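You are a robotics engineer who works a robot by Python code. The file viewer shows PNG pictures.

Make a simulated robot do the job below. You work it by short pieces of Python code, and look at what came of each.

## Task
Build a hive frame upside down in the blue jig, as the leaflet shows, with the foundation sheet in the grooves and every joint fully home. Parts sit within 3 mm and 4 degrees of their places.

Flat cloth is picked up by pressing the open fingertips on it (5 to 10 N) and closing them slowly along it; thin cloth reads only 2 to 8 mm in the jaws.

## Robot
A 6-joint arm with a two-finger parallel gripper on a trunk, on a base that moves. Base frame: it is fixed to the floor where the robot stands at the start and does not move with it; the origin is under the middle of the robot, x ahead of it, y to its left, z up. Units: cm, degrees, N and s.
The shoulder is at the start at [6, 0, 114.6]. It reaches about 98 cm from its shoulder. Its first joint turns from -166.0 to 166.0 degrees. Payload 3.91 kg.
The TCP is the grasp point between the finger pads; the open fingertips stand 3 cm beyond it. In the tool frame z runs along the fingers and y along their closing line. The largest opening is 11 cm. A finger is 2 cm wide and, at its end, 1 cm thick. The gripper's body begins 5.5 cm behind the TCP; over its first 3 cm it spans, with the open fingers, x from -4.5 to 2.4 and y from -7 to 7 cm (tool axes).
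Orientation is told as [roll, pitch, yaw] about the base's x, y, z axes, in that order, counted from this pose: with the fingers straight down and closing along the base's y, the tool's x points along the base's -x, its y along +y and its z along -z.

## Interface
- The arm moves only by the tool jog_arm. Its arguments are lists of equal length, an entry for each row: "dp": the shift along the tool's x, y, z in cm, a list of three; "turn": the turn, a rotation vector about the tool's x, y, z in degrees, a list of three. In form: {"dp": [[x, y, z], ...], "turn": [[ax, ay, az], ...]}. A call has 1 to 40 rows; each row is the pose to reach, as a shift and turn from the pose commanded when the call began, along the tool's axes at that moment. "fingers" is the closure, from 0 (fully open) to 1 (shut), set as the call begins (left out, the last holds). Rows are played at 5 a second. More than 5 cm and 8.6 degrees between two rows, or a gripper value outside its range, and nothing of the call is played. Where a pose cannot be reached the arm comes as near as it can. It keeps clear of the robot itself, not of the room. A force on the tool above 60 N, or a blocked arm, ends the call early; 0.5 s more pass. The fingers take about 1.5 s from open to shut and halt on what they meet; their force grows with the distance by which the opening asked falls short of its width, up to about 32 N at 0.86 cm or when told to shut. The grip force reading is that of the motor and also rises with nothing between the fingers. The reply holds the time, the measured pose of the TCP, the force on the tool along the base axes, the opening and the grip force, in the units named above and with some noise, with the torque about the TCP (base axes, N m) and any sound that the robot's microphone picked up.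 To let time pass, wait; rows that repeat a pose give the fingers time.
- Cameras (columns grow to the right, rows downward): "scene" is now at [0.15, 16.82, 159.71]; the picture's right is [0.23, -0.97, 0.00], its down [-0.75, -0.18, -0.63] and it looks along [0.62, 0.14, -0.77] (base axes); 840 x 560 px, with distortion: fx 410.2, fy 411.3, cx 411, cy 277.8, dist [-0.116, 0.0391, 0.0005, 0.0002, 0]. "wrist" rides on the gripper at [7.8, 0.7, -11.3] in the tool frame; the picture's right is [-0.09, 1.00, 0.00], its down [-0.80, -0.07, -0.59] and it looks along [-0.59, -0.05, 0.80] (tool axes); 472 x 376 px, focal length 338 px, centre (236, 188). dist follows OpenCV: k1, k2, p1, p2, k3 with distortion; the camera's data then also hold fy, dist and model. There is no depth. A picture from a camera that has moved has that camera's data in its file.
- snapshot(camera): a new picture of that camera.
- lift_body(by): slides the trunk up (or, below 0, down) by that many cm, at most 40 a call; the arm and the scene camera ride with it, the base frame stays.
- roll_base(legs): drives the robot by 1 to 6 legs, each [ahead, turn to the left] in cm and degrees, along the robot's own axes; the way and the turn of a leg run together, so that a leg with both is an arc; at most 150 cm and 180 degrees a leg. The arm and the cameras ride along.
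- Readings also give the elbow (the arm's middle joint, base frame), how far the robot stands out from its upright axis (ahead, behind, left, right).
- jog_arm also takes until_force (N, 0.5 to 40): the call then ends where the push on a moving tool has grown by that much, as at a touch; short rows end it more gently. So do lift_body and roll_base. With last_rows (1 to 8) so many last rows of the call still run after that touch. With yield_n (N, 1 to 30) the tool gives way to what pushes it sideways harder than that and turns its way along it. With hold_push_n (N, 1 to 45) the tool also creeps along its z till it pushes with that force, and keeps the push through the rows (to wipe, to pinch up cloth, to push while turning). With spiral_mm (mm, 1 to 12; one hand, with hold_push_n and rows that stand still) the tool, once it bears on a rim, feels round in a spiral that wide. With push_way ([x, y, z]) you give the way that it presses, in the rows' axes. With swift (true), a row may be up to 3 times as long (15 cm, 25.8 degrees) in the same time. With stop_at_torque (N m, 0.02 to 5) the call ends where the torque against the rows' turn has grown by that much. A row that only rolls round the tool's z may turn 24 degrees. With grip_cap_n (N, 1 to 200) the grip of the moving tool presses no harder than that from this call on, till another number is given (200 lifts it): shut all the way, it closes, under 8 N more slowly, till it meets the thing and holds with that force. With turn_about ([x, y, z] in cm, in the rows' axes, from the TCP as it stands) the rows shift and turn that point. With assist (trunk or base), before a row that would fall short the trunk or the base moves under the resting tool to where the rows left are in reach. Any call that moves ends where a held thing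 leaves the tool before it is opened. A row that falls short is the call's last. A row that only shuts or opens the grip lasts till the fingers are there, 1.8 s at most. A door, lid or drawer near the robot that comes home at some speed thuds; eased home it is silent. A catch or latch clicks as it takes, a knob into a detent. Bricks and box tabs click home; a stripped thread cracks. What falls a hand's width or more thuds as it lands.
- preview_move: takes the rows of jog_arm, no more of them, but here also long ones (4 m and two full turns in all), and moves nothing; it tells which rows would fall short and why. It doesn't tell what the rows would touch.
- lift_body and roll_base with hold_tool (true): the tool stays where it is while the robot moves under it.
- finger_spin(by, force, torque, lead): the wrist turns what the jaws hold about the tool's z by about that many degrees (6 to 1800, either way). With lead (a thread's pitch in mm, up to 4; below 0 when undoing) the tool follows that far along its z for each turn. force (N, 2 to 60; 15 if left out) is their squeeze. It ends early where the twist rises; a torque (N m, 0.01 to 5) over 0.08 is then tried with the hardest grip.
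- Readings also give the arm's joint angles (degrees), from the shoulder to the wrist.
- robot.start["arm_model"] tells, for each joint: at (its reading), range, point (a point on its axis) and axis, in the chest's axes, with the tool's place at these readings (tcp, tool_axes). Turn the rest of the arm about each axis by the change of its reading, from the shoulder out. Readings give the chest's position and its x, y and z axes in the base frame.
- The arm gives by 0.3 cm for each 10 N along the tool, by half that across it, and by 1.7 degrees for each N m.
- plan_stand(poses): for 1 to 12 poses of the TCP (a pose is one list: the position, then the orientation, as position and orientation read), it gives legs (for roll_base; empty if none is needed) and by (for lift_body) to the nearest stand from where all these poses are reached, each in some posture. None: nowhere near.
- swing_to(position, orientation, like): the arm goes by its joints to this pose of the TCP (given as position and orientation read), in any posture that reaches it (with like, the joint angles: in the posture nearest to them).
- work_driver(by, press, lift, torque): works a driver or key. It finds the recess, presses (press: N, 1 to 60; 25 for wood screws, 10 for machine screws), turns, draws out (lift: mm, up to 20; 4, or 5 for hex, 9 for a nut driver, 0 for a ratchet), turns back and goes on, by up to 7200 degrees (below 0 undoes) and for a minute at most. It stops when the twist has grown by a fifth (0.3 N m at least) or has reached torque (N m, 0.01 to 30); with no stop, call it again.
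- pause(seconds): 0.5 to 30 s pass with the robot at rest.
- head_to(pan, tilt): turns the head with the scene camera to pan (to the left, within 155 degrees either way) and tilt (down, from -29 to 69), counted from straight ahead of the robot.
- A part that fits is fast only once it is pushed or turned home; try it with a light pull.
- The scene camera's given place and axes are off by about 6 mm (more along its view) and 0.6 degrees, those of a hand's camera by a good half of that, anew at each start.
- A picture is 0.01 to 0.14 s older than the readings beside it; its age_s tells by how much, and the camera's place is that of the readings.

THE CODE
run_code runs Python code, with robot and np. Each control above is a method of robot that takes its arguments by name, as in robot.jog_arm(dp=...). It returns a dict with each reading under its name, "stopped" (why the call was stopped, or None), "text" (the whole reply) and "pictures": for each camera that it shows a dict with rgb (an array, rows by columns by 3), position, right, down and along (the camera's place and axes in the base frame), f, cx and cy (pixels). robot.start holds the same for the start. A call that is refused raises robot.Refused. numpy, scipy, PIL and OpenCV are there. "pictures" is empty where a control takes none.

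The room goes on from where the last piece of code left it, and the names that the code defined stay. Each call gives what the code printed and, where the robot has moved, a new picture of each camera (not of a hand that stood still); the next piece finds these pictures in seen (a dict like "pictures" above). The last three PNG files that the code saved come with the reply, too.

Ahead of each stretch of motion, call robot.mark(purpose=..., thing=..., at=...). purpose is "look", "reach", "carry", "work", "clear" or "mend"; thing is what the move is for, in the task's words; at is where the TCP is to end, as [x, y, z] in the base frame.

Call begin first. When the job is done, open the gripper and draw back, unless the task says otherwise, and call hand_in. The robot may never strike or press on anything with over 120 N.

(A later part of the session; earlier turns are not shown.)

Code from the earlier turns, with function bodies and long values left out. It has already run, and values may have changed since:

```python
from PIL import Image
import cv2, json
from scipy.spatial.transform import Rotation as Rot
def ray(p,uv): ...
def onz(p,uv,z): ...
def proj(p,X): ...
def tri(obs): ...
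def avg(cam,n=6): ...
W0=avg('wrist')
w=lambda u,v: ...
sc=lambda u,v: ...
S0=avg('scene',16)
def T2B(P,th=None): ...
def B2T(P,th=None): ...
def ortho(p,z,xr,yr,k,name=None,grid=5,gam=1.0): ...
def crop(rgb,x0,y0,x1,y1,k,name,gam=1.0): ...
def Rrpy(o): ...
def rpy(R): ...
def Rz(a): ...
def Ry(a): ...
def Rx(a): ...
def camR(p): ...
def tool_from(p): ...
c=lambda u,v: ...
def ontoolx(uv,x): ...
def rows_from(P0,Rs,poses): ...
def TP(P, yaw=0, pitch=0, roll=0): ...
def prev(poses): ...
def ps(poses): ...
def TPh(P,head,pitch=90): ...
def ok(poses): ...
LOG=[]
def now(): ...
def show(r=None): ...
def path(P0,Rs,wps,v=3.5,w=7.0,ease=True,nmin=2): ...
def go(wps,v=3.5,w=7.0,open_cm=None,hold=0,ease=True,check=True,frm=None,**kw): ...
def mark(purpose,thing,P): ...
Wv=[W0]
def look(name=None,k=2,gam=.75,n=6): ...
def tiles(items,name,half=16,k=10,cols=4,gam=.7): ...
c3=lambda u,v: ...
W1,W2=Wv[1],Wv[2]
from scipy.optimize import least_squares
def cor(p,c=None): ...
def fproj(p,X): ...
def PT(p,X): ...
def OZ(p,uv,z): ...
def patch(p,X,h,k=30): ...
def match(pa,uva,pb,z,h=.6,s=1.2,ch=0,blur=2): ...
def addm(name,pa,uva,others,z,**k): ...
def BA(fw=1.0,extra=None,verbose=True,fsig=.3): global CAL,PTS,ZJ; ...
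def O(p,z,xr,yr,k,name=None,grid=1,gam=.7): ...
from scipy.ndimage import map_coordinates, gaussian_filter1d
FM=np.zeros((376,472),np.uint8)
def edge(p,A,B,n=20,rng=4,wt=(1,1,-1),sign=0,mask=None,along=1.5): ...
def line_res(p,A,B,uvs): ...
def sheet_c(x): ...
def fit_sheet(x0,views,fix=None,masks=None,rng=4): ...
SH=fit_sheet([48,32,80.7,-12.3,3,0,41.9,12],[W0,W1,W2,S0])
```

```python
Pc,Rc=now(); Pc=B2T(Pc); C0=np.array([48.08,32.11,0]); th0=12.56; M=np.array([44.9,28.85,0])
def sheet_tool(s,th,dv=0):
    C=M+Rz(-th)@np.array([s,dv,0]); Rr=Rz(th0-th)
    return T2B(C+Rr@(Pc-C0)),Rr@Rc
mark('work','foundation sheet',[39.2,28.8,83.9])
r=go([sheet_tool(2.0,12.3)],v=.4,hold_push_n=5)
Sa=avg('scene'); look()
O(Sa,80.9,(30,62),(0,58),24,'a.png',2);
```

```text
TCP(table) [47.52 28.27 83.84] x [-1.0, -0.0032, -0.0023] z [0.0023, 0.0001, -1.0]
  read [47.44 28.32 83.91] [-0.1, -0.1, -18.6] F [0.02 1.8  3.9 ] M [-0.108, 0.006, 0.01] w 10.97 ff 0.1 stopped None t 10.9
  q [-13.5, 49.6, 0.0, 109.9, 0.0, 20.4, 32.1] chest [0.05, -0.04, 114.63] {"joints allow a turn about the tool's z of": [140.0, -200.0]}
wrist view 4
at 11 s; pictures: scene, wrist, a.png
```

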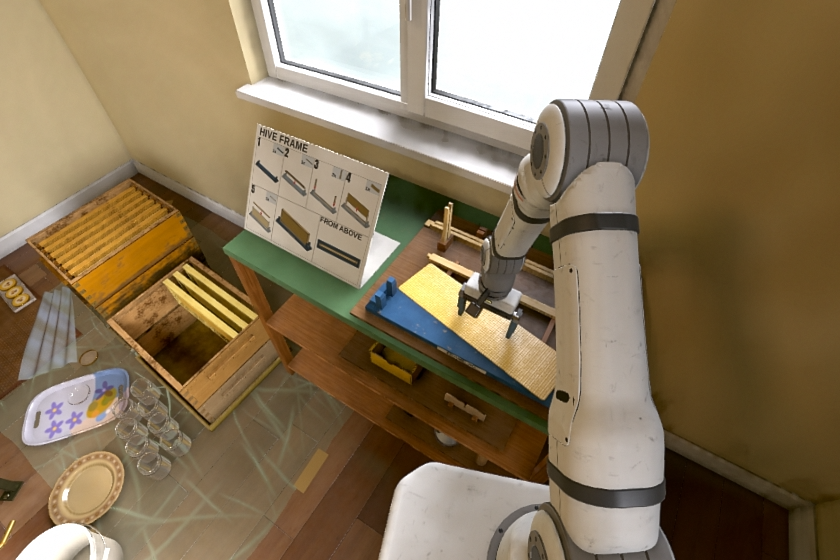

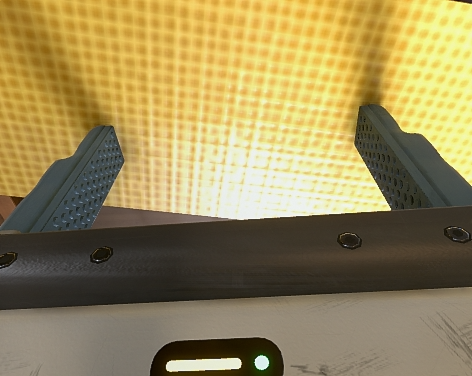

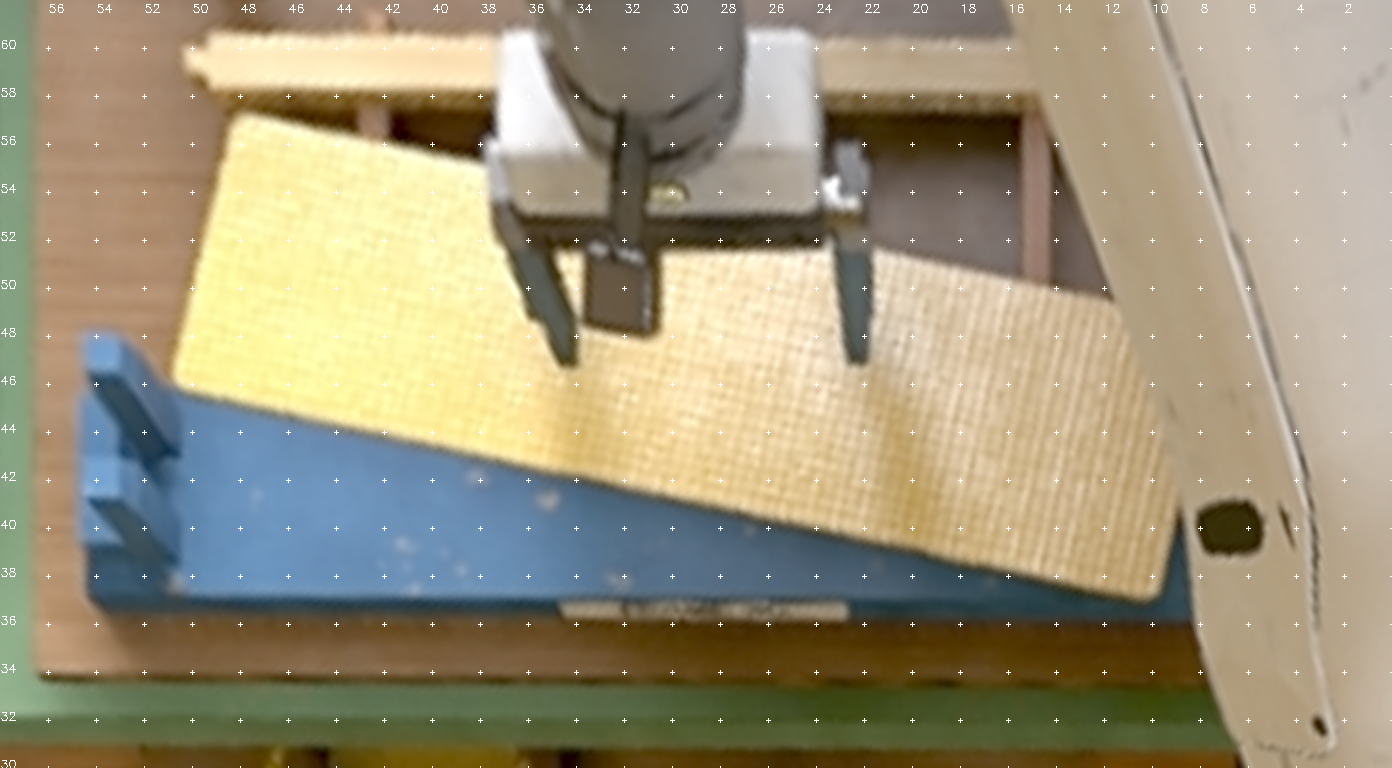

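```python
def sheet_now(guess,z=80.88,tilt=1.0,pic=True):
    global Sa
    Sa=avg('scene')
    x=fit_sheet([guess[0],guess[1],z,guess[2],tilt,0,42,11.96],[Sa],fix={2:z,4:tilt,5:0,6:42,7:11.96})
    for nm,q in(('RF',(44.8,7.1)),('LF',(45,50.6)),('RN',(38.3,7.1)),('LN',(38.5,50.6))):
        print(nm,(Rz(-x[3])@(np.r_[q,0]-np.r_[x[:2],0]))[:2],end=' ')
    print()
    if pic: O(Sa,z,(30,62),(0,58),24,'a.png',2)
    return x
x=sheet_now([47.2,29.1,-12.4],pic=False)
def rebase(x):
    global Pc,Rc,C0,th0
    Pc,Rc=now(); Pc=B2T(Pc); C0=np.array([x[0],x[1],0]); th0=-x[3]
rebase(x)
r=go([sheet_tool(2.0,12.1,-.1),sheet_tool(1.6,11.2,-.15)],v=.3,hold_push_n=5)
x=sheet_now([46.5,28.5,-11.3])
```

```text
sheet [ 47.2   29.1   80.88 -12.31   1.    -0.    42.    11.96] med 0.08864621233641355 89
[[36.88  9.86 80.98]
 [45.83 50.89 80.98]
 [57.52 48.34 80.78]
 [48.57  7.31 80.78]]
RF [  2.34 -22.01] LF [-6.73 20.54] RN [ -4.01 -23.39] LN [-13.08  19.15] 
TCP(table) [46.74 27.55 83.83] x [-0.9998, -0.0194, -0.0036] z [0.0036, -0.0004, -1.0]
  read [46.72 27.66 83.83] [0.0, -0.2, -17.5] F [0.66 0.23 3.8 ] M [-0.006, 0.019, 0.04] w 10.98 ff 0.1 stopped None t 12.6
  q [-13.3, 48.9, 0.0, 111.9, -0.3, 19.0, 31.1] chest [0.05, -0.05, 114.63] {"joints allow a turn about the tool's z of": [140.0, -200.0]}
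sheet [ 46.59  28.56  80.88 -12.04   1.     0.    42.    11.96] med 0.25500716766902165 92
[[36.36  9.27 80.98]
 [45.12 50.34 80.98]
 [56.81 47.85 80.78]
 [48.06  6.77 80.78]]
RF [  2.73 -21.36] LF [-6.15 21.23] RN [ -3.63 -22.72] LN [-12.51  19.87]
at 13 s; pictures: scene, wrist, a.png
```

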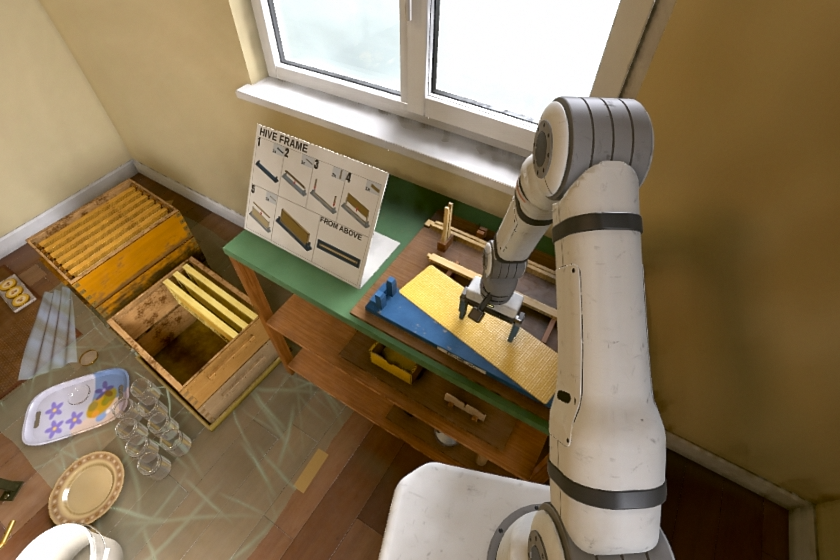

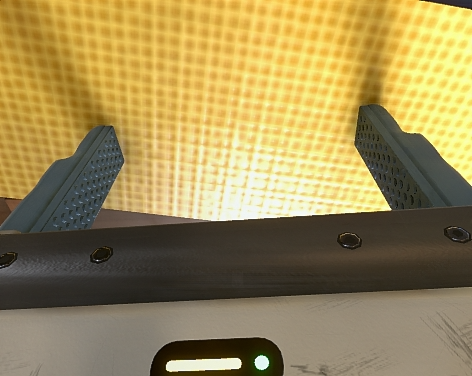

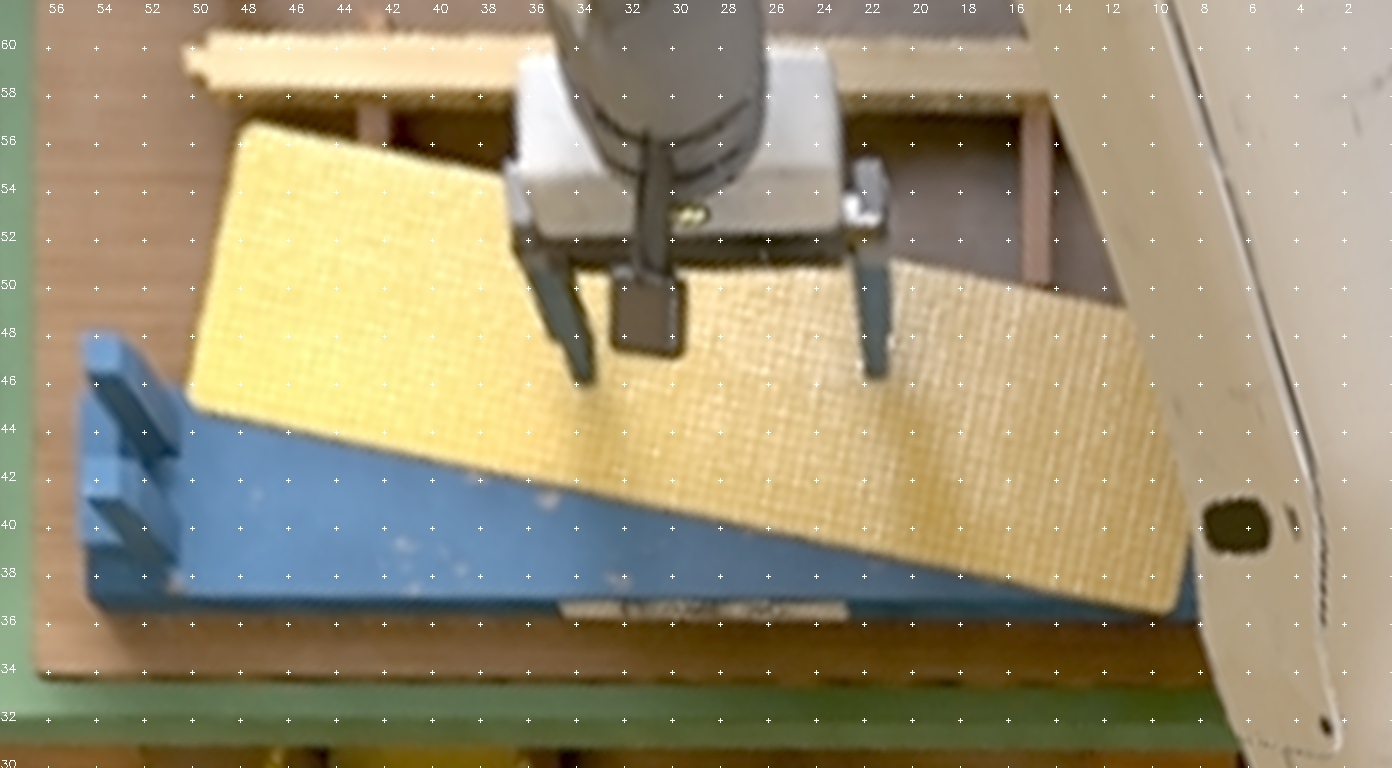

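```python
def sheet_tool2(u,v,th):
    Rr=Rz(th0-th); return T2B(np.array([u,v,0])+Rr@(Pc-C0)),Rr@Rc
rebase(x)
r=go([sheet_tool2(43.8,28.65,5.0)],v=.3,w=1,hold_push_n=6)
x=sheet_now([44.2,28.65,-7.5])
```

```text
TCP(table) [44.11 27.57 83.86] x [-0.9892, -0.1466, -0.0063] z [0.0063, 0.0004, -1.0]
  read [43.97 27.67 83.81] [0.0, -0.3, -10.3] F [ 1.65 -0.5   3.6 ] M [-0.022, -0.029, 0.02] w 10.98 ff 0.0 stopped None t 15.2
  q [-15.1, 47.6, 0.0, 116.1, -0.5, 16.0, 25.9] chest [0.05, -0.04, 114.62] {"joints allow a turn about the tool's z of": [140.0, -200.0]}
sheet [43.98 28.55 80.88 -6.65  1.    0.   42.   11.96] med 0.31846034526202555 91
[[35.61  8.39 80.98]
 [40.47 50.1  80.98]
 [52.35 48.72 80.78]
 [47.49  7.   80.78]]
RF [  3.3  -21.21] LF [-1.54 22.02] RN [ -3.16 -21.97] LN [-8.   21.26]
at 15 s; pictures: scene, wrist, a.png
```

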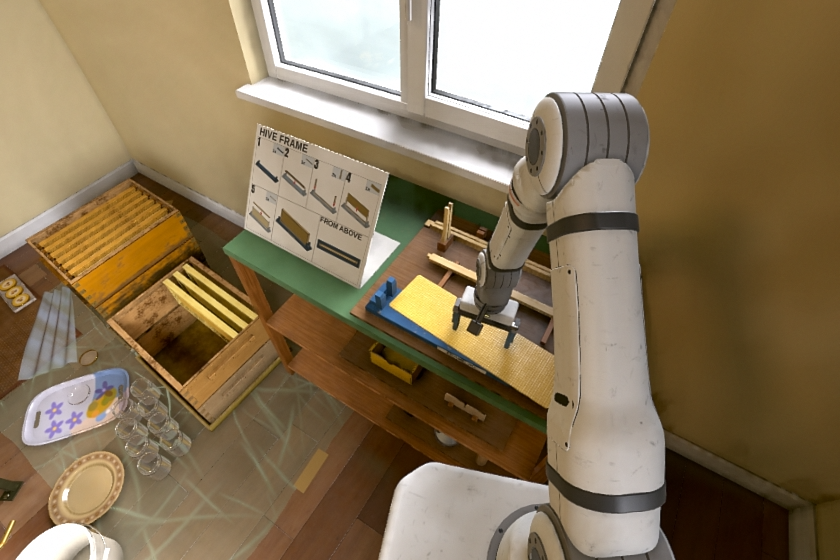

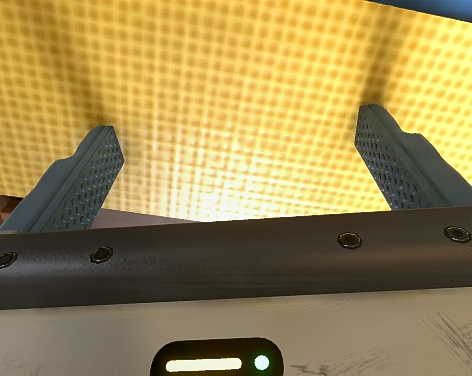

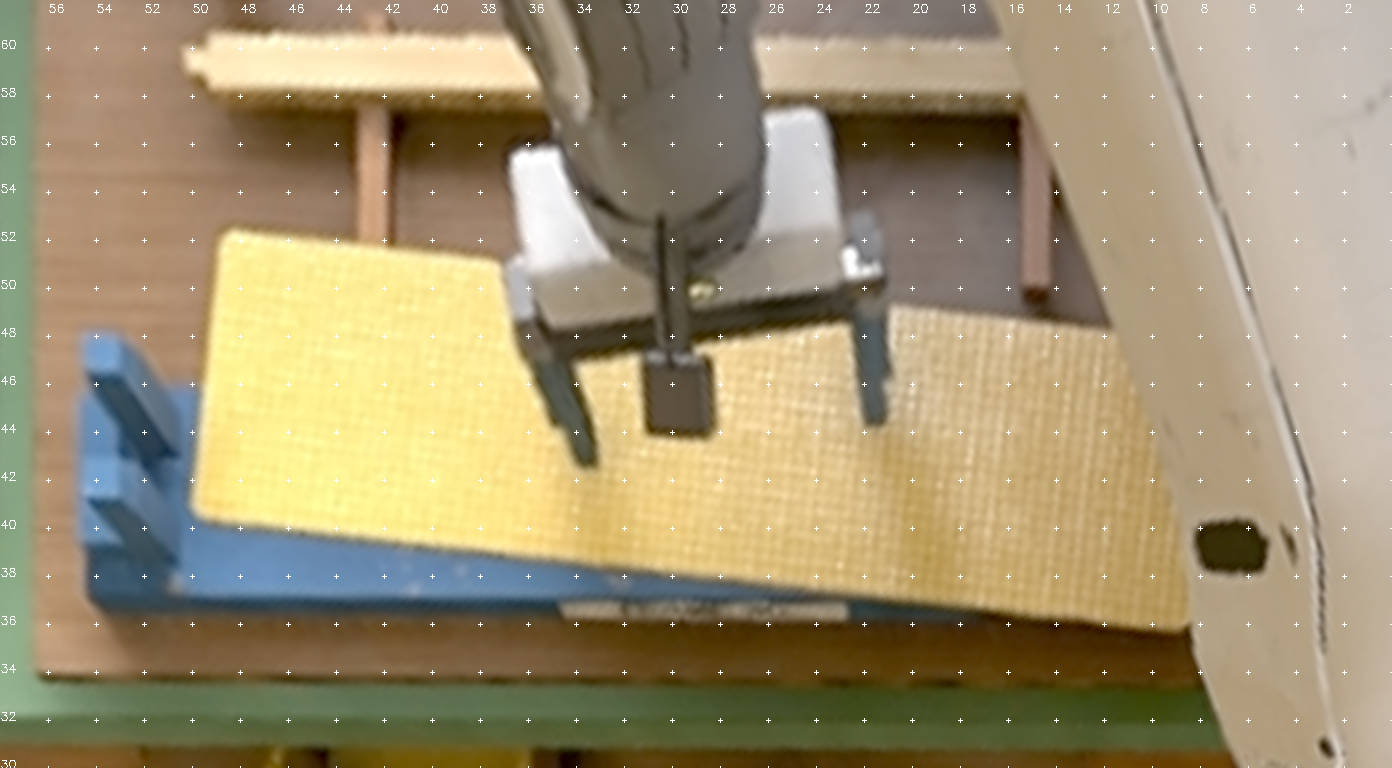

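```python
rebase(x)
r=go([sheet_tool2(40.3,28.85,-.3),sheet_tool2(39.0,28.87,-.8)],v=.4,w=1,hold_push_n=6)
x=sheet_now([39.3,28.85,-.5],z=80.85,tilt=0); look()
```

```text
TCP(table) [39.22 28.   83.86] x [-0.9618, -0.2735, -0.0058] z [0.0059, 0.0004, -1.0]
  read [39.23 28.08 83.89] [0.0, -0.4, -2.9] F [ 0.86 -0.34  3.  ] M [-0.013, 0.006, -0.01] w 10.97 ff 0.1 stopped None t 18.7
  q [-19.3, 45.7, 0.0, 122.8, -0.8, 11.2, 22.9] chest [0.05, -0.04, 114.62] {"joints allow a turn about the tool's z of": [150.0, -190.0]}
sheet [39.25 28.9  80.85  0.42 -0.    0.   42.   11.96] med 0.1983257122615618 91
[[33.43  7.86 80.85]
 [33.12 49.86 80.85]
 [45.08 49.95 80.85]
 [45.39  7.95 80.85]]
RF [  5.39 -21.84] LF [ 5.91 21.65] RN [ -1.11 -21.8 ] LN [-0.59 21.7 ] 
wrist view 5
at 19 s; pictures: scene, wrist, a.png
```

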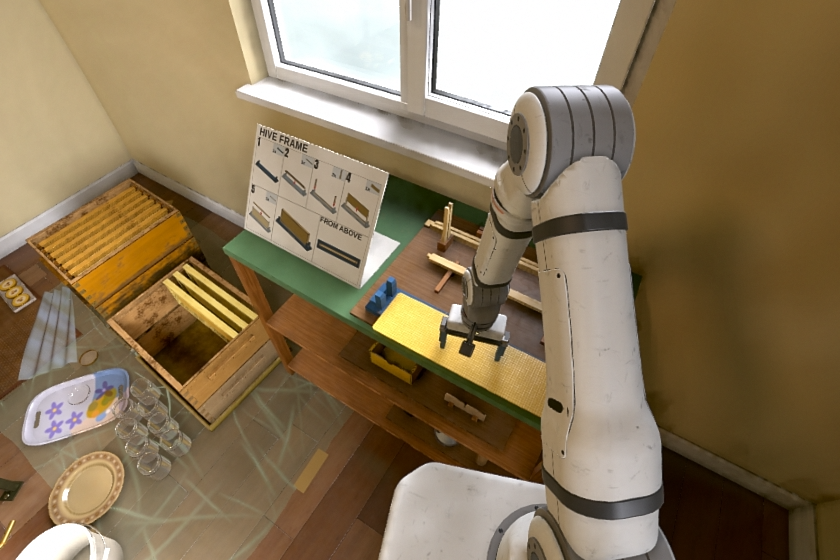

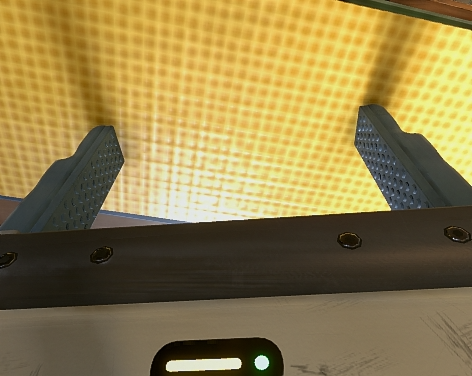

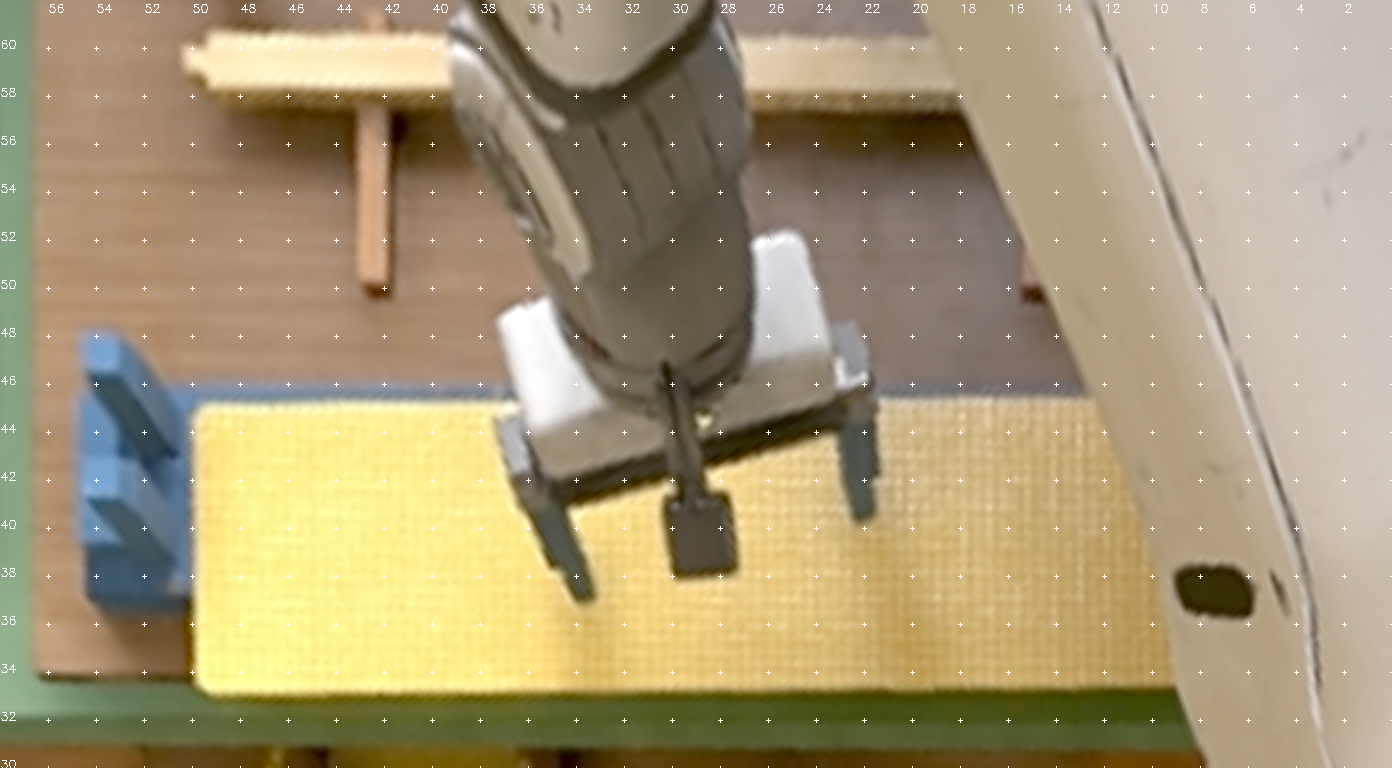

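```python
SHf=x.copy()
AM=robot.start['arm_model']
def FK(q,chest=np.array([0.05,-0.04,114.63])):
    T=np.eye(4); pts=[]
    for i in range(7):
        a=np.array(AM['axis'][i]); p=np.array(AM['point'][i]); pts.append(T[:3,:3]@p+T[:3,3]+chest)
        if i==2: continue
        R=Rot.from_rotvec(a/np.linalg.norm(a)*(q[i]-AM['at'][i]),degrees=True).as_matrix()
        E=np.eye(4);E[:3,:3]=R;E[:3,3]=p-R@p;T=T@E
    return T[:3,:3]@np.array(AM['tcp'])+T[:3,3]+chest,T[:3,:3]@np.array(AM['tool_axes']).T,pts
def IKpath(poses,q0,chest=np.array([0.05,-0.04,114.63])):
    q=np.array(q0,float);out=[]
    for P,R in poses:
        def f(z):
            a,b,_=FK(z,chest); return np.r_[a-P,20*Rot.from_matrix(b.T@R).as_rotvec(),1e-3*(z-q)]
        q=least_squares(f,q).x; out.append(q)
    return np.array(out)
wp=[TP([39.2,28.2,87],18,0),TP([38,29,91],40,22),TP([34,29.6,90],70,55),TP([30,29.6,84],90,86),TP([29.2,29.6,80.8],90,90)]
P,R=now(); ps_=path(P,R,wp,v=2.5,w=6.5)
Q=IKpath(ps_,LOG[-1]['joint angles'])
for (a,b),q in zip(ps_,Q):
    lo=min((a+b@np.array(c))[2] for c in[(1,6.5,3),(-1,6.5,3),(1,-6.5,3),(-1,-6.5,3)])
    print(B2T(a),np.round(q),round(lo,1))
print(robot.preview_move(**dict(zip(('dp','turn'),rows_from(P,R,ps_))))['text'])
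```

```text
[39.22 28.03 84.47] [-19.  45.  -0. 123.  -1.  12.  23.] 81.5
[39.21 28.14 86.31] [-19.  42.   0. 123.  -0.  14.  21.] 83.3
[39.15 28.32 87.96] [-21.  40.   0. 125. -11.  13.  29.] 84.7
[38.97 28.5  89.15] [-23.  37.   0. 127. -31.  12.  46.] 85.6
[38.7  28.68 90.1 ] [-25.  36.  -0. 130. -56.  11.  68.] 86.2
[38.37 28.85 90.74] [-27.  35.  -0. 132. -82.  13.  91.] 86.5
[38.03 28.99 91.  ] [ -29.   34.   -0.  134. -102.   16.  108.] 86.4
[37.64 29.11 90.98] [ -32.   35.   -0.  136. -109.   22.  114.] 85.9
[37.15 29.23 90.91] [ -35.   36.   -0.  137. -112.   28.  116.] 85.4
[36.58 29.34 90.8 ] [ -38.   38.    0.  138. -115.   34.  118.] 84.9
[35.95 29.45 90.65] [ -41.   40.   -0.  139. -116.   40.  119.] 84.4
[35.29 29.53 90.46] [ -43.   42.   -0.  140. -117.   47.  119.] 83.9
[34.63 29.58 90.24] [ -46.   45.   -0.  141. -118.   53.  120.] 83.4
[33.97 29.6  89.99] [ -49.   48.   -0.  141. -118.   59.  120.] 83.0
[33.31 29.6  89.54] [ -52.   52.   -0.  141. -114.   65.  119.] 82.4
[32.59 29.6  88.77] [ -55.   56.   -0.  139. -111.   71.  118.] 81.6
[31.86 29.6  87.73] [ -58.   61.   -0.  137. -107.   76.  117.] 80.5
[31.13 29.6  86.47] [ -60.   67.   -0.  134. -104.   81.  116.] 79.4
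[30.44 29.6  85.03] [ -62.   72.   -0.  131. -101.   86.  115.] 78.2
[29.75 29.6  83.2 ] [-64.  78.  -0. 127. -98.  91. 114.] 76.6
[29.33 29.6  81.4 ] [-65.  82.  -0. 123. -96.  92. 115.] 74.9
[29.2 29.6 80.8] [-65.  83.  -0. 122. -96.  93. 115.] 74.3
would fall short: row 19, 20, 21, 22 (row 19: the arm would meet the robot's body; short by 1.4 cm and 6.0 degrees; another posture of the arm reaches the last pose; with assist the robot looks for a place from which the rows are in reach)
at 19 s; pictures: scene, wrist
```

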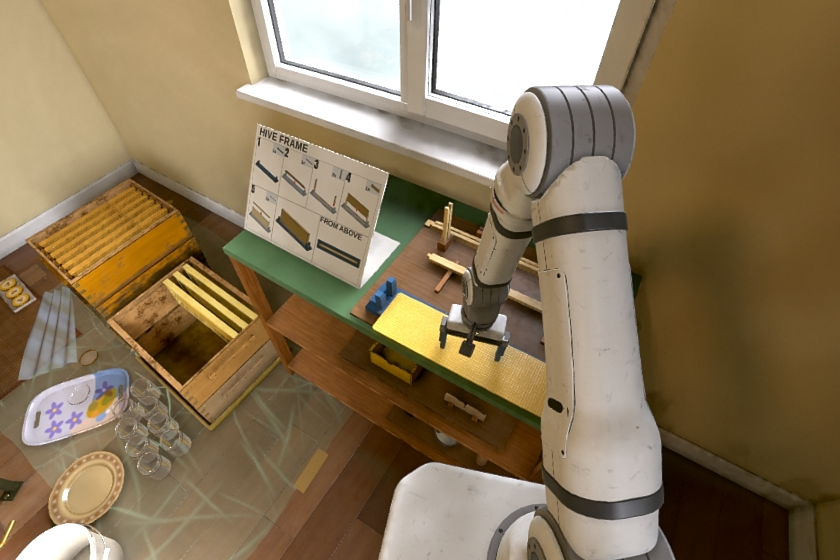

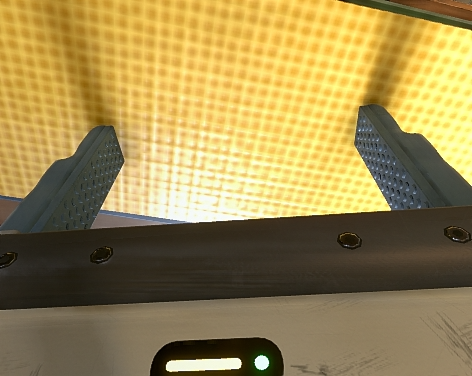

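```python
def tryp(wp,v=2.5,w=6.5,pr=True,frm=None,q0=None):
    P,R=now() if frm is None else frm; ps_=path(P,R,wp,v=v,w=w)
    Q=IKpath(ps_,LOG[-1]['joint angles'] if q0 is None else q0,np.array(LOG[-1]['chest position']))
    if pr:
        for (a,b),q in zip(ps_,Q): print(B2T(a),np.round(q),'tip',B2T(a+3*b[:,2]))
    print(len(ps_),'maxstep',np.abs(np.diff(Q,axis=0)).max(0))
    if frm is None: print(robot.preview_move(**dict(zip(('dp','turn'),rows_from(P,R,ps_[:40]))))['text'])
wpA=[TP([39.2,28.1,86.5],17,0),TP([38.5,29,91],30,8,8)]
wpB=[TP([36.5,29.6,92],52,32,8),TPh([32,29.6,88],-4,70),TPh([29.6,29.6,83.5],-8,86),TPh([29.2,29.6,80.8],-8,90)]
tryp(wpA+wpB+[TPh([33.2,29.2,80.8],0.4,90),TPh([33.2,29.2,88],0.4,90)])
```

```text
[39.22 28.01 84.47] [-19.  45.  -0. 123.  -1.  12.  23.] tip [39.23 28.01 81.47]
[39.2  28.09 86.32] [-19.  42.   0. 123.  -0.  14.  21.] tip [39.2  28.09 83.32]
[39.06 28.36 88.46] [-20.  38.   0. 126.   1.  11.  16.] tip [39.22 28.49 85.47]
[38.76 28.77 90.26] [-20.  35.   0. 129.   5.   8.   8.] tip [39.06 29.05 87.29]
[38.44 29.04 91.07] [-21.  33.  -0. 132.   9.   3.  -0.] tip [38.9  29.44 88.14]
[38.12 29.2  91.39] [-23.  33.   0. 134.  70.  -4. -64.] tip [38.81 29.58 88.5 ]
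[37.77 29.36 91.65] [-25.  32.   0. 136.  52.  -9. -48.] tip [38.68 29.72 88.81]
[37.39 29.48 91.83] [-28.  32.   0. 138.  46. -15. -45.] tip [38.52 29.84 89.08]
[36.99 29.56 91.95] [-30.  33.   0. 140.  43. -22. -45.] tip [38.33 29.94 89.3 ]
[36.57 29.6  92.  ] [-32.  34.   0. 142.  41. -28. -45.] tip [38.11 30.01 89.46]
[36.13 29.6  91.95] [-35.  35.   0. 142.  47. -34. -51.] tip [37.86 29.9  89.52]
[35.69 29.6  91.77] [-39.  37.   0. 142.  53. -39. -57.] tip [37.6  29.78 89.46]
[35.23 29.6  91.47] [-42.  39.   0. 142.  58. -44. -61.] tip [37.3  29.67 89.31]
[34.74 29.6  91.06] [-45.  42.   0. 142.  62. -50. -64.] tip [36.98 29.58 89.07]
[34.22 29.6  90.55] [-48.  45.   0. 141.  65. -55. -66.] tip [36.61 29.51 88.74]
[33.67 29.6  89.94] [-51.  49.   0. 140.  68. -61. -69.] tip [36.19 29.45 88.33]
[33.06 29.6  89.25] [-54.  53.   0. 139.  71. -66. -71.] tip [35.72 29.42 87.86]
[32.41 29.6  88.48] [-56.  57.   0. 137.  74. -71. -72.] tip [35.17 29.4  87.32]
[31.66 29.6  87.56] [-59.  62.   0. 135.  78. -76. -73.] tip [34.51 29.37 86.67]
[30.58 29.6  85.9 ] [-62.  68.   0. 131.  84. -80. -71.] tip [33.51 29.28 85.31]
[29.68 29.6  83.8 ] [-64.  75.   0. 125.  89. -85. -70.] tip [32.64 29.2  83.55]
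[29.27 29.6  81.39] [-65.  80.   0. 120.  91. -88. -70.] tip [32.24 29.18 81.32]
[30.73 29.45 80.8 ] [-62.  82.   0. 120.  86. -92. -68.] tip [33.72 29.21 80.8 ]
[33.14 29.21 80.8 ] [-57.  83.   0. 122.  77. -96. -66.] tip [36.14 29.19 80.8 ]
[33.2  29.2  83.05] [-57.  79.   0. 125.  77. -96. -66.] tip [36.2  29.22 83.05]
[33.2  29.2  85.53] [-57.  76.   0. 128.  76. -96. -67.] tip [36.2  29.22 85.53]
[33.2  29.2  87.38] [-57.  73.   0. 131.  76. -96. -67.] tip [36.2  29.22 87.38]
[33.2 29.2 88. ] [-57.  72.   0. 131.  76. -96. -67.] tip [36.2  29.22 88.  ]
28 maxstep [ 5.26  6.55  0.    5.53 61.39  6.68 63.86]
would fall short: row 6, 7, 8, 9, 10, 11, 12, 13, 14 (row 6: the arm can't take that pose from this posture; short by 0.4 cm and 5.0 degrees; another posture of the arm reaches the last pose; with assist the robot looks for a place from which the rows are in reach)
at 19 s; pictures: scene, wrist
```

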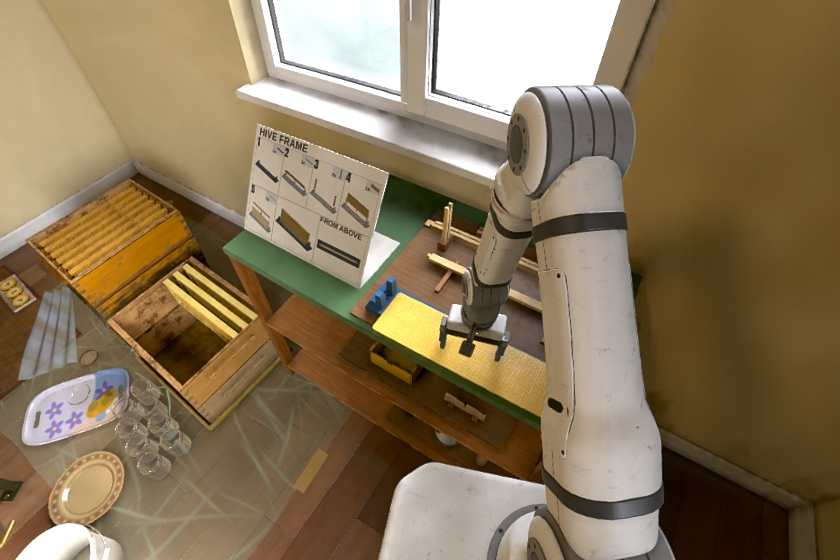

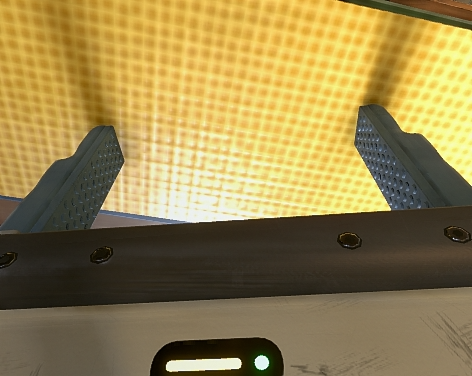

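```python
wpA=[TP([39.2,28.1,86.5],17,0),TP([38.8,29,90.5],28,7,-8)]
wpB=[TP([36.5,29.6,92],52,30,-12),TPh([32,29.6,88],-9,70),TPh([29.6,29.6,83.5],-8,86),TPh([29.2,29.6,80.8],-8,90)]
tryp(wpA+wpB+[TPh([33.2,29.2,80.8],0.4,90),TPh([33.2,29.2,88],0.4,90)])
```

```text
[39.22 28.01 84.46] [-19.  45.  -0. 123.  -1.  12.  23.] tip [39.23 28.01 81.46]
[39.2  28.09 86.28] [-19.  42.  -0. 123.  -0.  14.  21.] tip [39.2  28.09 83.28]
[39.11 28.41 88.44] [-22.  39.   0. 124. -14.  18.  33.] tip [39.24 28.24 85.45]
[38.9  28.88 90.13] [-25.  37.   0. 124. -25.  21.  41.] tip [39.19 28.53 87.16]
[38.63 29.12 90.82] [-27.  36.   0. 125. -36.  23.  50.] tip [39.13 28.65 87.9 ]
[38.22 29.3  91.3 ] [-30.  36.   0. 126. -49.  24.  60.] tip [38.96 28.76 88.44]
[37.71 29.45 91.66] [-33.  35.   0. 128. -60.  26.  69.] tip [38.68 28.86 88.89]
[37.14 29.55 91.9 ] [-35.  36.   0. 130. -70.  28.  77.] tip [38.35 28.93 89.22]
[36.58 29.6  92.  ] [-38.  36.   0. 131. -79.  32.  84.] tip [38.02 28.97 89.44]
[36.05 29.6  91.93] [-41.  37.   0. 133. -85.  36.  89.] tip [37.71 28.93 89.52]
[35.51 29.6  91.7 ] [-44.  39.   0. 134. -89.  41.  93.] tip [37.39 28.91 89.46]
[34.96 29.6  91.3 ] [-46.  42.   0. 134. -93.  47.  96.] tip [37.04 28.9  89.26]
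[34.39 29.6  90.77] [-49.  45.   0. 135. -95.  52.  99.] tip [36.66 28.92 88.93]
[33.79 29.6  90.12] [-52.  48.   0. 135. -97.  58. 101.] tip [36.23 28.96 88.49]
[33.14 29.6  89.36] [-54.  52.   0. 135. -98.  63. 102.] tip [35.73 29.02 87.96]
[32.44 29.6  88.52] [-57.  57.   0. 134. -99.  68. 103.] tip [35.16 29.1  87.36]
[31.63 29.6  87.53] [-59.  61.   0. 133. -98.  74. 105.] tip [34.46 29.16 86.64]
[30.53 29.6  85.81] [-62.  68.   0. 129. -94.  80. 108.] tip [33.45 29.17 85.23]
[29.65 29.6  83.69] [-64.  75.   0. 125. -90.  85. 110.] tip [32.61 29.18 83.45]
[29.26 29.6  81.28] [-65.  80.  -0. 120. -89.  88. 110.] tip [32.23 29.18 81.21]
[30.83 29.44 80.8 ] [-62.  82.  -0. 120. -94.  92. 112.] tip [33.82 29.21 80.8 ]
[33.17 29.2  80.8 ] [ -57.   83.   -0.  122. -103.   96.  114.] tip [36.17 29.2  80.8 ]
[33.2  29.2  83.11] [ -57.   79.   -0.  125. -104.   96.  114.] tip [36.2  29.22 83.11]
[33.2  29.2  85.57] [ -57.   76.   -0.  128. -104.   96.  113.] tip [36.2  29.22 85.57]
[33.2  29.2  87.39] [ -57.   73.   -0.  131. -104.   96.  113.] tip [36.2  29.22 87.39]
[33.2 29.2 88. ] [ -57.   72.   -0.  131. -104.   96.  113.] tip [36.2  29.22 88.  ]
26 maxstep [ 5.17  6.87  0.    4.72 13.83  5.73 11.4 ]
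every row is in reach
at 19 s; pictures: scene, wrist
```

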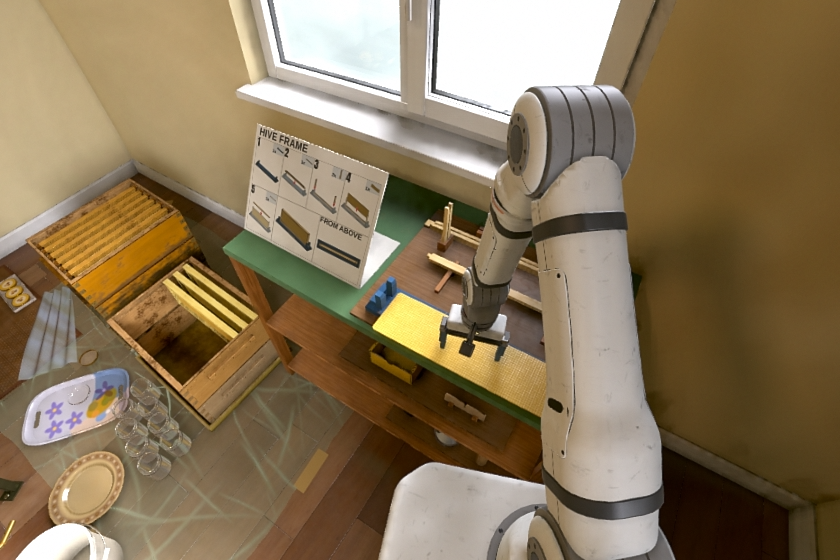

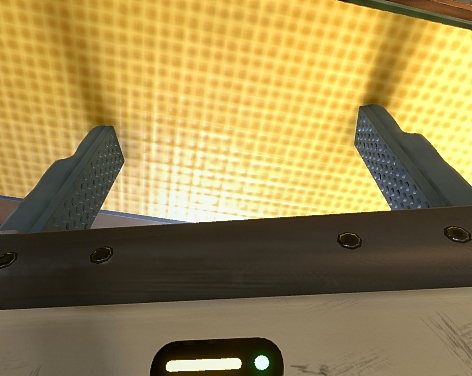

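```python
mark('reach','foundation sheet',[33.2,29.2,80.8])
r=go(wpA,v=2.5,w=6.5)
r=go(wpB[:2],v=2.5,w=6.5,open_cm=1.5); look('a.png',3)
r=go(wpB[2:],v=2.0,w=6.0); look('b.png',3)
```

```text
TCP(table) [38.81 29.07 90.47] x [-0.8837, -0.4664, -0.0393] z [0.1178, -0.1404, -0.9831]
  read [38.71 29.1  90.35] [-10.3, -2.2, 9.0] F [-0.73  0.28 -0.2 ] M [-0.019, -0.006, 0.02] w 10.98 ff 0.1 stopped None t 20.5
  q [-25.6, 36.9, 0.0, 123.7, -28.2, 22.6, 43.2] chest [0.05, -0.01, 114.63] {"joints allow a turn about the tool's z of": [130.0, -210.0]}
TCP(table) [32.02 29.55 87.88] x [-0.1557, -0.9878, -0.0049] z [0.9273, -0.1445, -0.3454]
  read [32.02 29.49 87.81] [-69.7, -0.3, 62.2] F [ 0.57 -0.44 -0.6 ] M [0.038, 0.013, 0.0] w 1.47 ff 0.0 stopped None t 24.1
  q [-57.9, 59.2, 0.0, 134.2, -99.3, 71.3, 104.3] chest [0.05, -0.03, 114.63] {"joints allow a turn about the tool's z of": [60.0, -270.0]}
wrist view 6
TCP(table) [29.25 29.56 80.86] x [-0.1413, -0.99, 0.0029] z [0.99, -0.1413, -0.0004]
  read [29.26 29.68 80.76] [-89.9, 0.2, 63.3] F [ 0.06  0.13 -0.2 ] M [0.022, 0.029, 0.01] w 1.47 ff 0.0 stopped None t 25.7
  q [-65.2, 81.5, 0.0, 118.9, -88.1, 89.3, 110.2] chest [0.05, -0.03, 114.63] {"joints allow a turn about the tool's z of": [60.0, -280.0]}
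wrist view 7
at 26 s; pictures: scene, wrist, a.png, b.png
```

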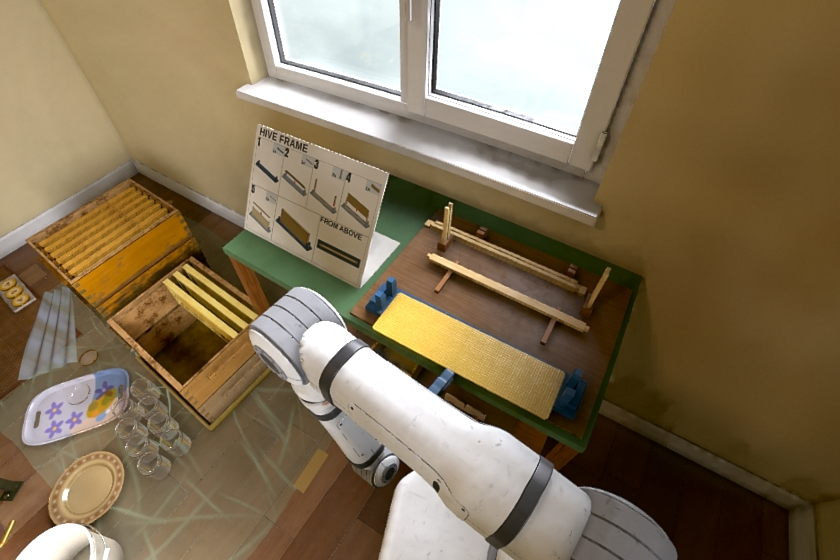

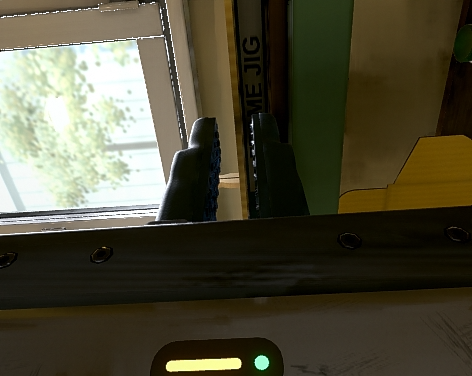

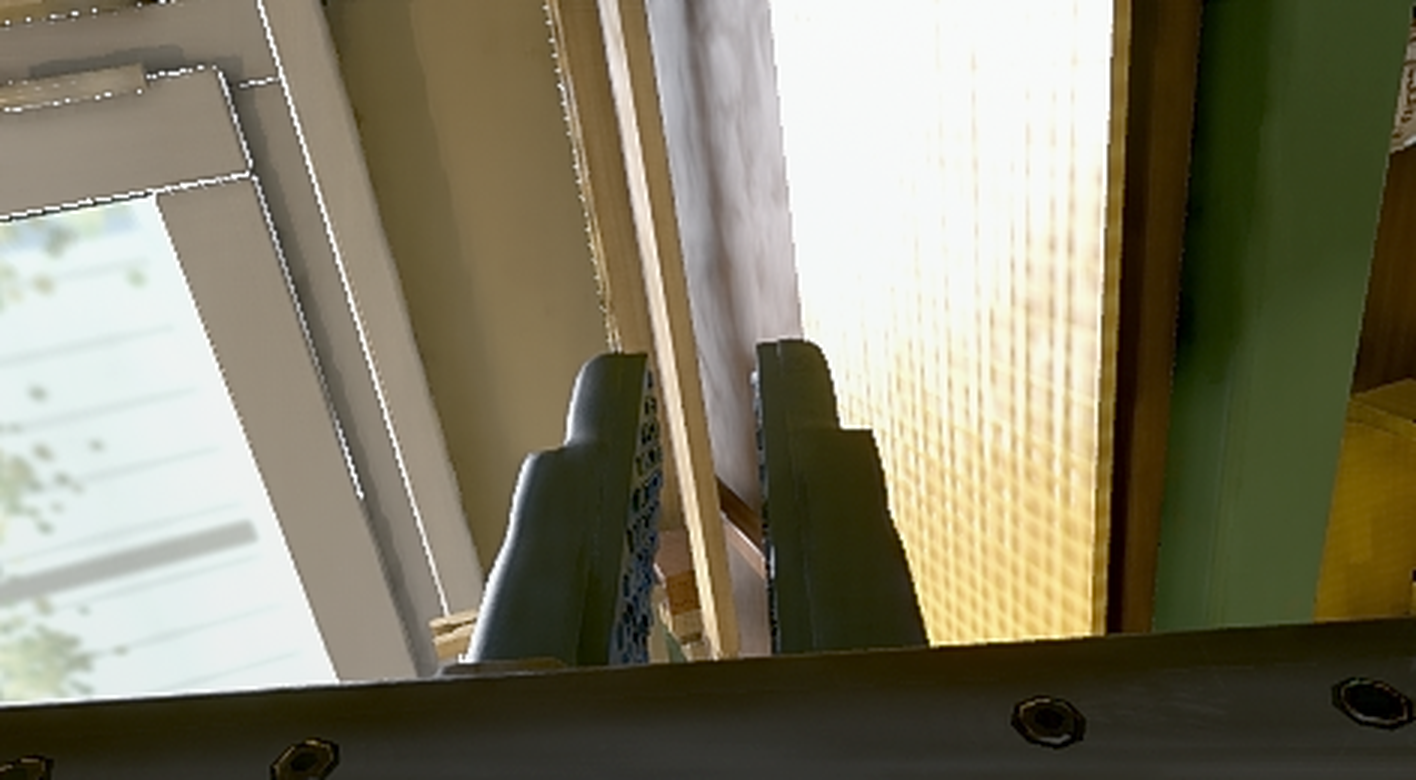

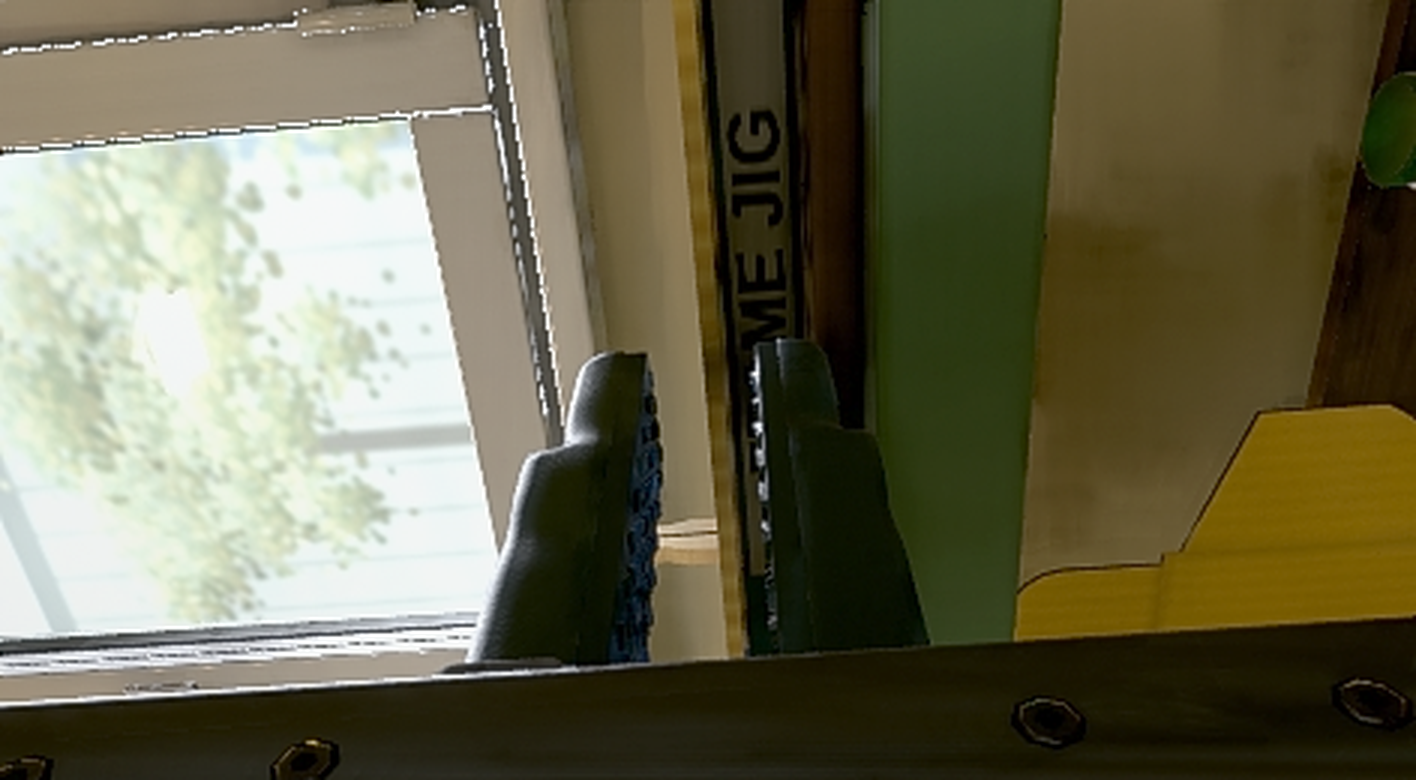

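```python
W6,W7=Wv[6],Wv[7]
x=sheet_now([39.25,28.9,.4],z=80.85,tilt=0,pic=False); S7=Sa
def OU(p,uv,u,ax=0):
    o,v=ray(cor(p),uv); o=B2T(o);v=B2T(v); return o+v*(u-o[ax])/v[ax]
print('sheet top/bot',OU(W7,c3(700,350),33.27),OU(W7,c3(721,350),33.27),'board edge',OU(W7,c3(850,300),34.6),'jig foot',OU(W7,c3(805,200),37.05))
r=go([TPh([33.15,29.2,80.85],0.4,90)],v=.7,w=2,until_force=6)
if r['stopped'] is None:
    r=robot.jog_arm(dp=[[0,0,0]],turn=[[0,0,0]],fingers=1.0); LOG.append(r); show(r)
look('b.png',3)
x=sheet_now([39.25,28.9,.4],z=80.95,tilt=0)
```

```text
sheet [39.28 28.85 80.85  0.44 -0.    0.   42.   11.96] med 0.19747150609440808 93
[[33.46  7.8  80.85]
 [33.14 49.8  80.85]
 [45.11 49.89 80.85]
 [45.43  7.89 80.85]]
RF [  5.35 -21.79] LF [ 5.88 21.71] RN [ -1.15 -21.74] LN [-0.62 21.76] 
sheet top/bot [33.27 28.55 80.94] [33.27 28.58 80.61] board edge [34.6  28.28 78.4 ] jig foot [37.05 27.01 78.94]
TCP(table) [33.08 29.25 80.89] x [0.0014, -1.0, 0.0022] z [1.0, 0.0014, 0.0035]
  read [33.09 29.26 80.87] [-90.1, 0.1, 71.3] F [-0.35  1.04  1.  ] M [0.006, -0.019, -0.03] w 1.47 ff 0.1 stopped None t 27.9
  q [-57.0, 82.5, 0.0, 122.0, -103.0, 96.0, 113.8] chest [0.06, -0.03, 114.63] {"joints allow a turn about the tool's z of": [50.0, -280.0]}
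TCP(table) [33.08 29.25 80.86] x [0.0016, -1.0, 0.0022] z [1.0, 0.0016, 0.0018]
  read [33.09 29.27 80.83] [-90.1, 0.1, 71.5] F [-0.19 -0.7  -0.1 ] M [-0.032, 0.063, 0.01] w 0.25 ff 31.8 stopped None t 28.7
  q [-57.0, 82.6, 0.0, 122.0, -103.1, 95.9, 113.8] chest [0.06, -0.03, 114.63] {'mean force': [-0.09, -0.17, -0.3], "joints allow a turn about the tool's z of": [50.0, -280.0]}
wrist view 8
sheet [39.34 28.81 80.95  0.36 -0.    0.   42.   11.96] med 0.26143892375338457 92
[[33.5   7.77 80.95]
 [33.23 49.77 80.95]
 [45.19 49.84 80.95]
 [45.46  7.84 80.95]]
RF [  5.32 -21.74] LF [ 5.8  21.76] RN [ -1.18 -21.7 ] LN [-0.7 21.8]
at 29 s; pictures: scene, wrist, b.png, a.png
```

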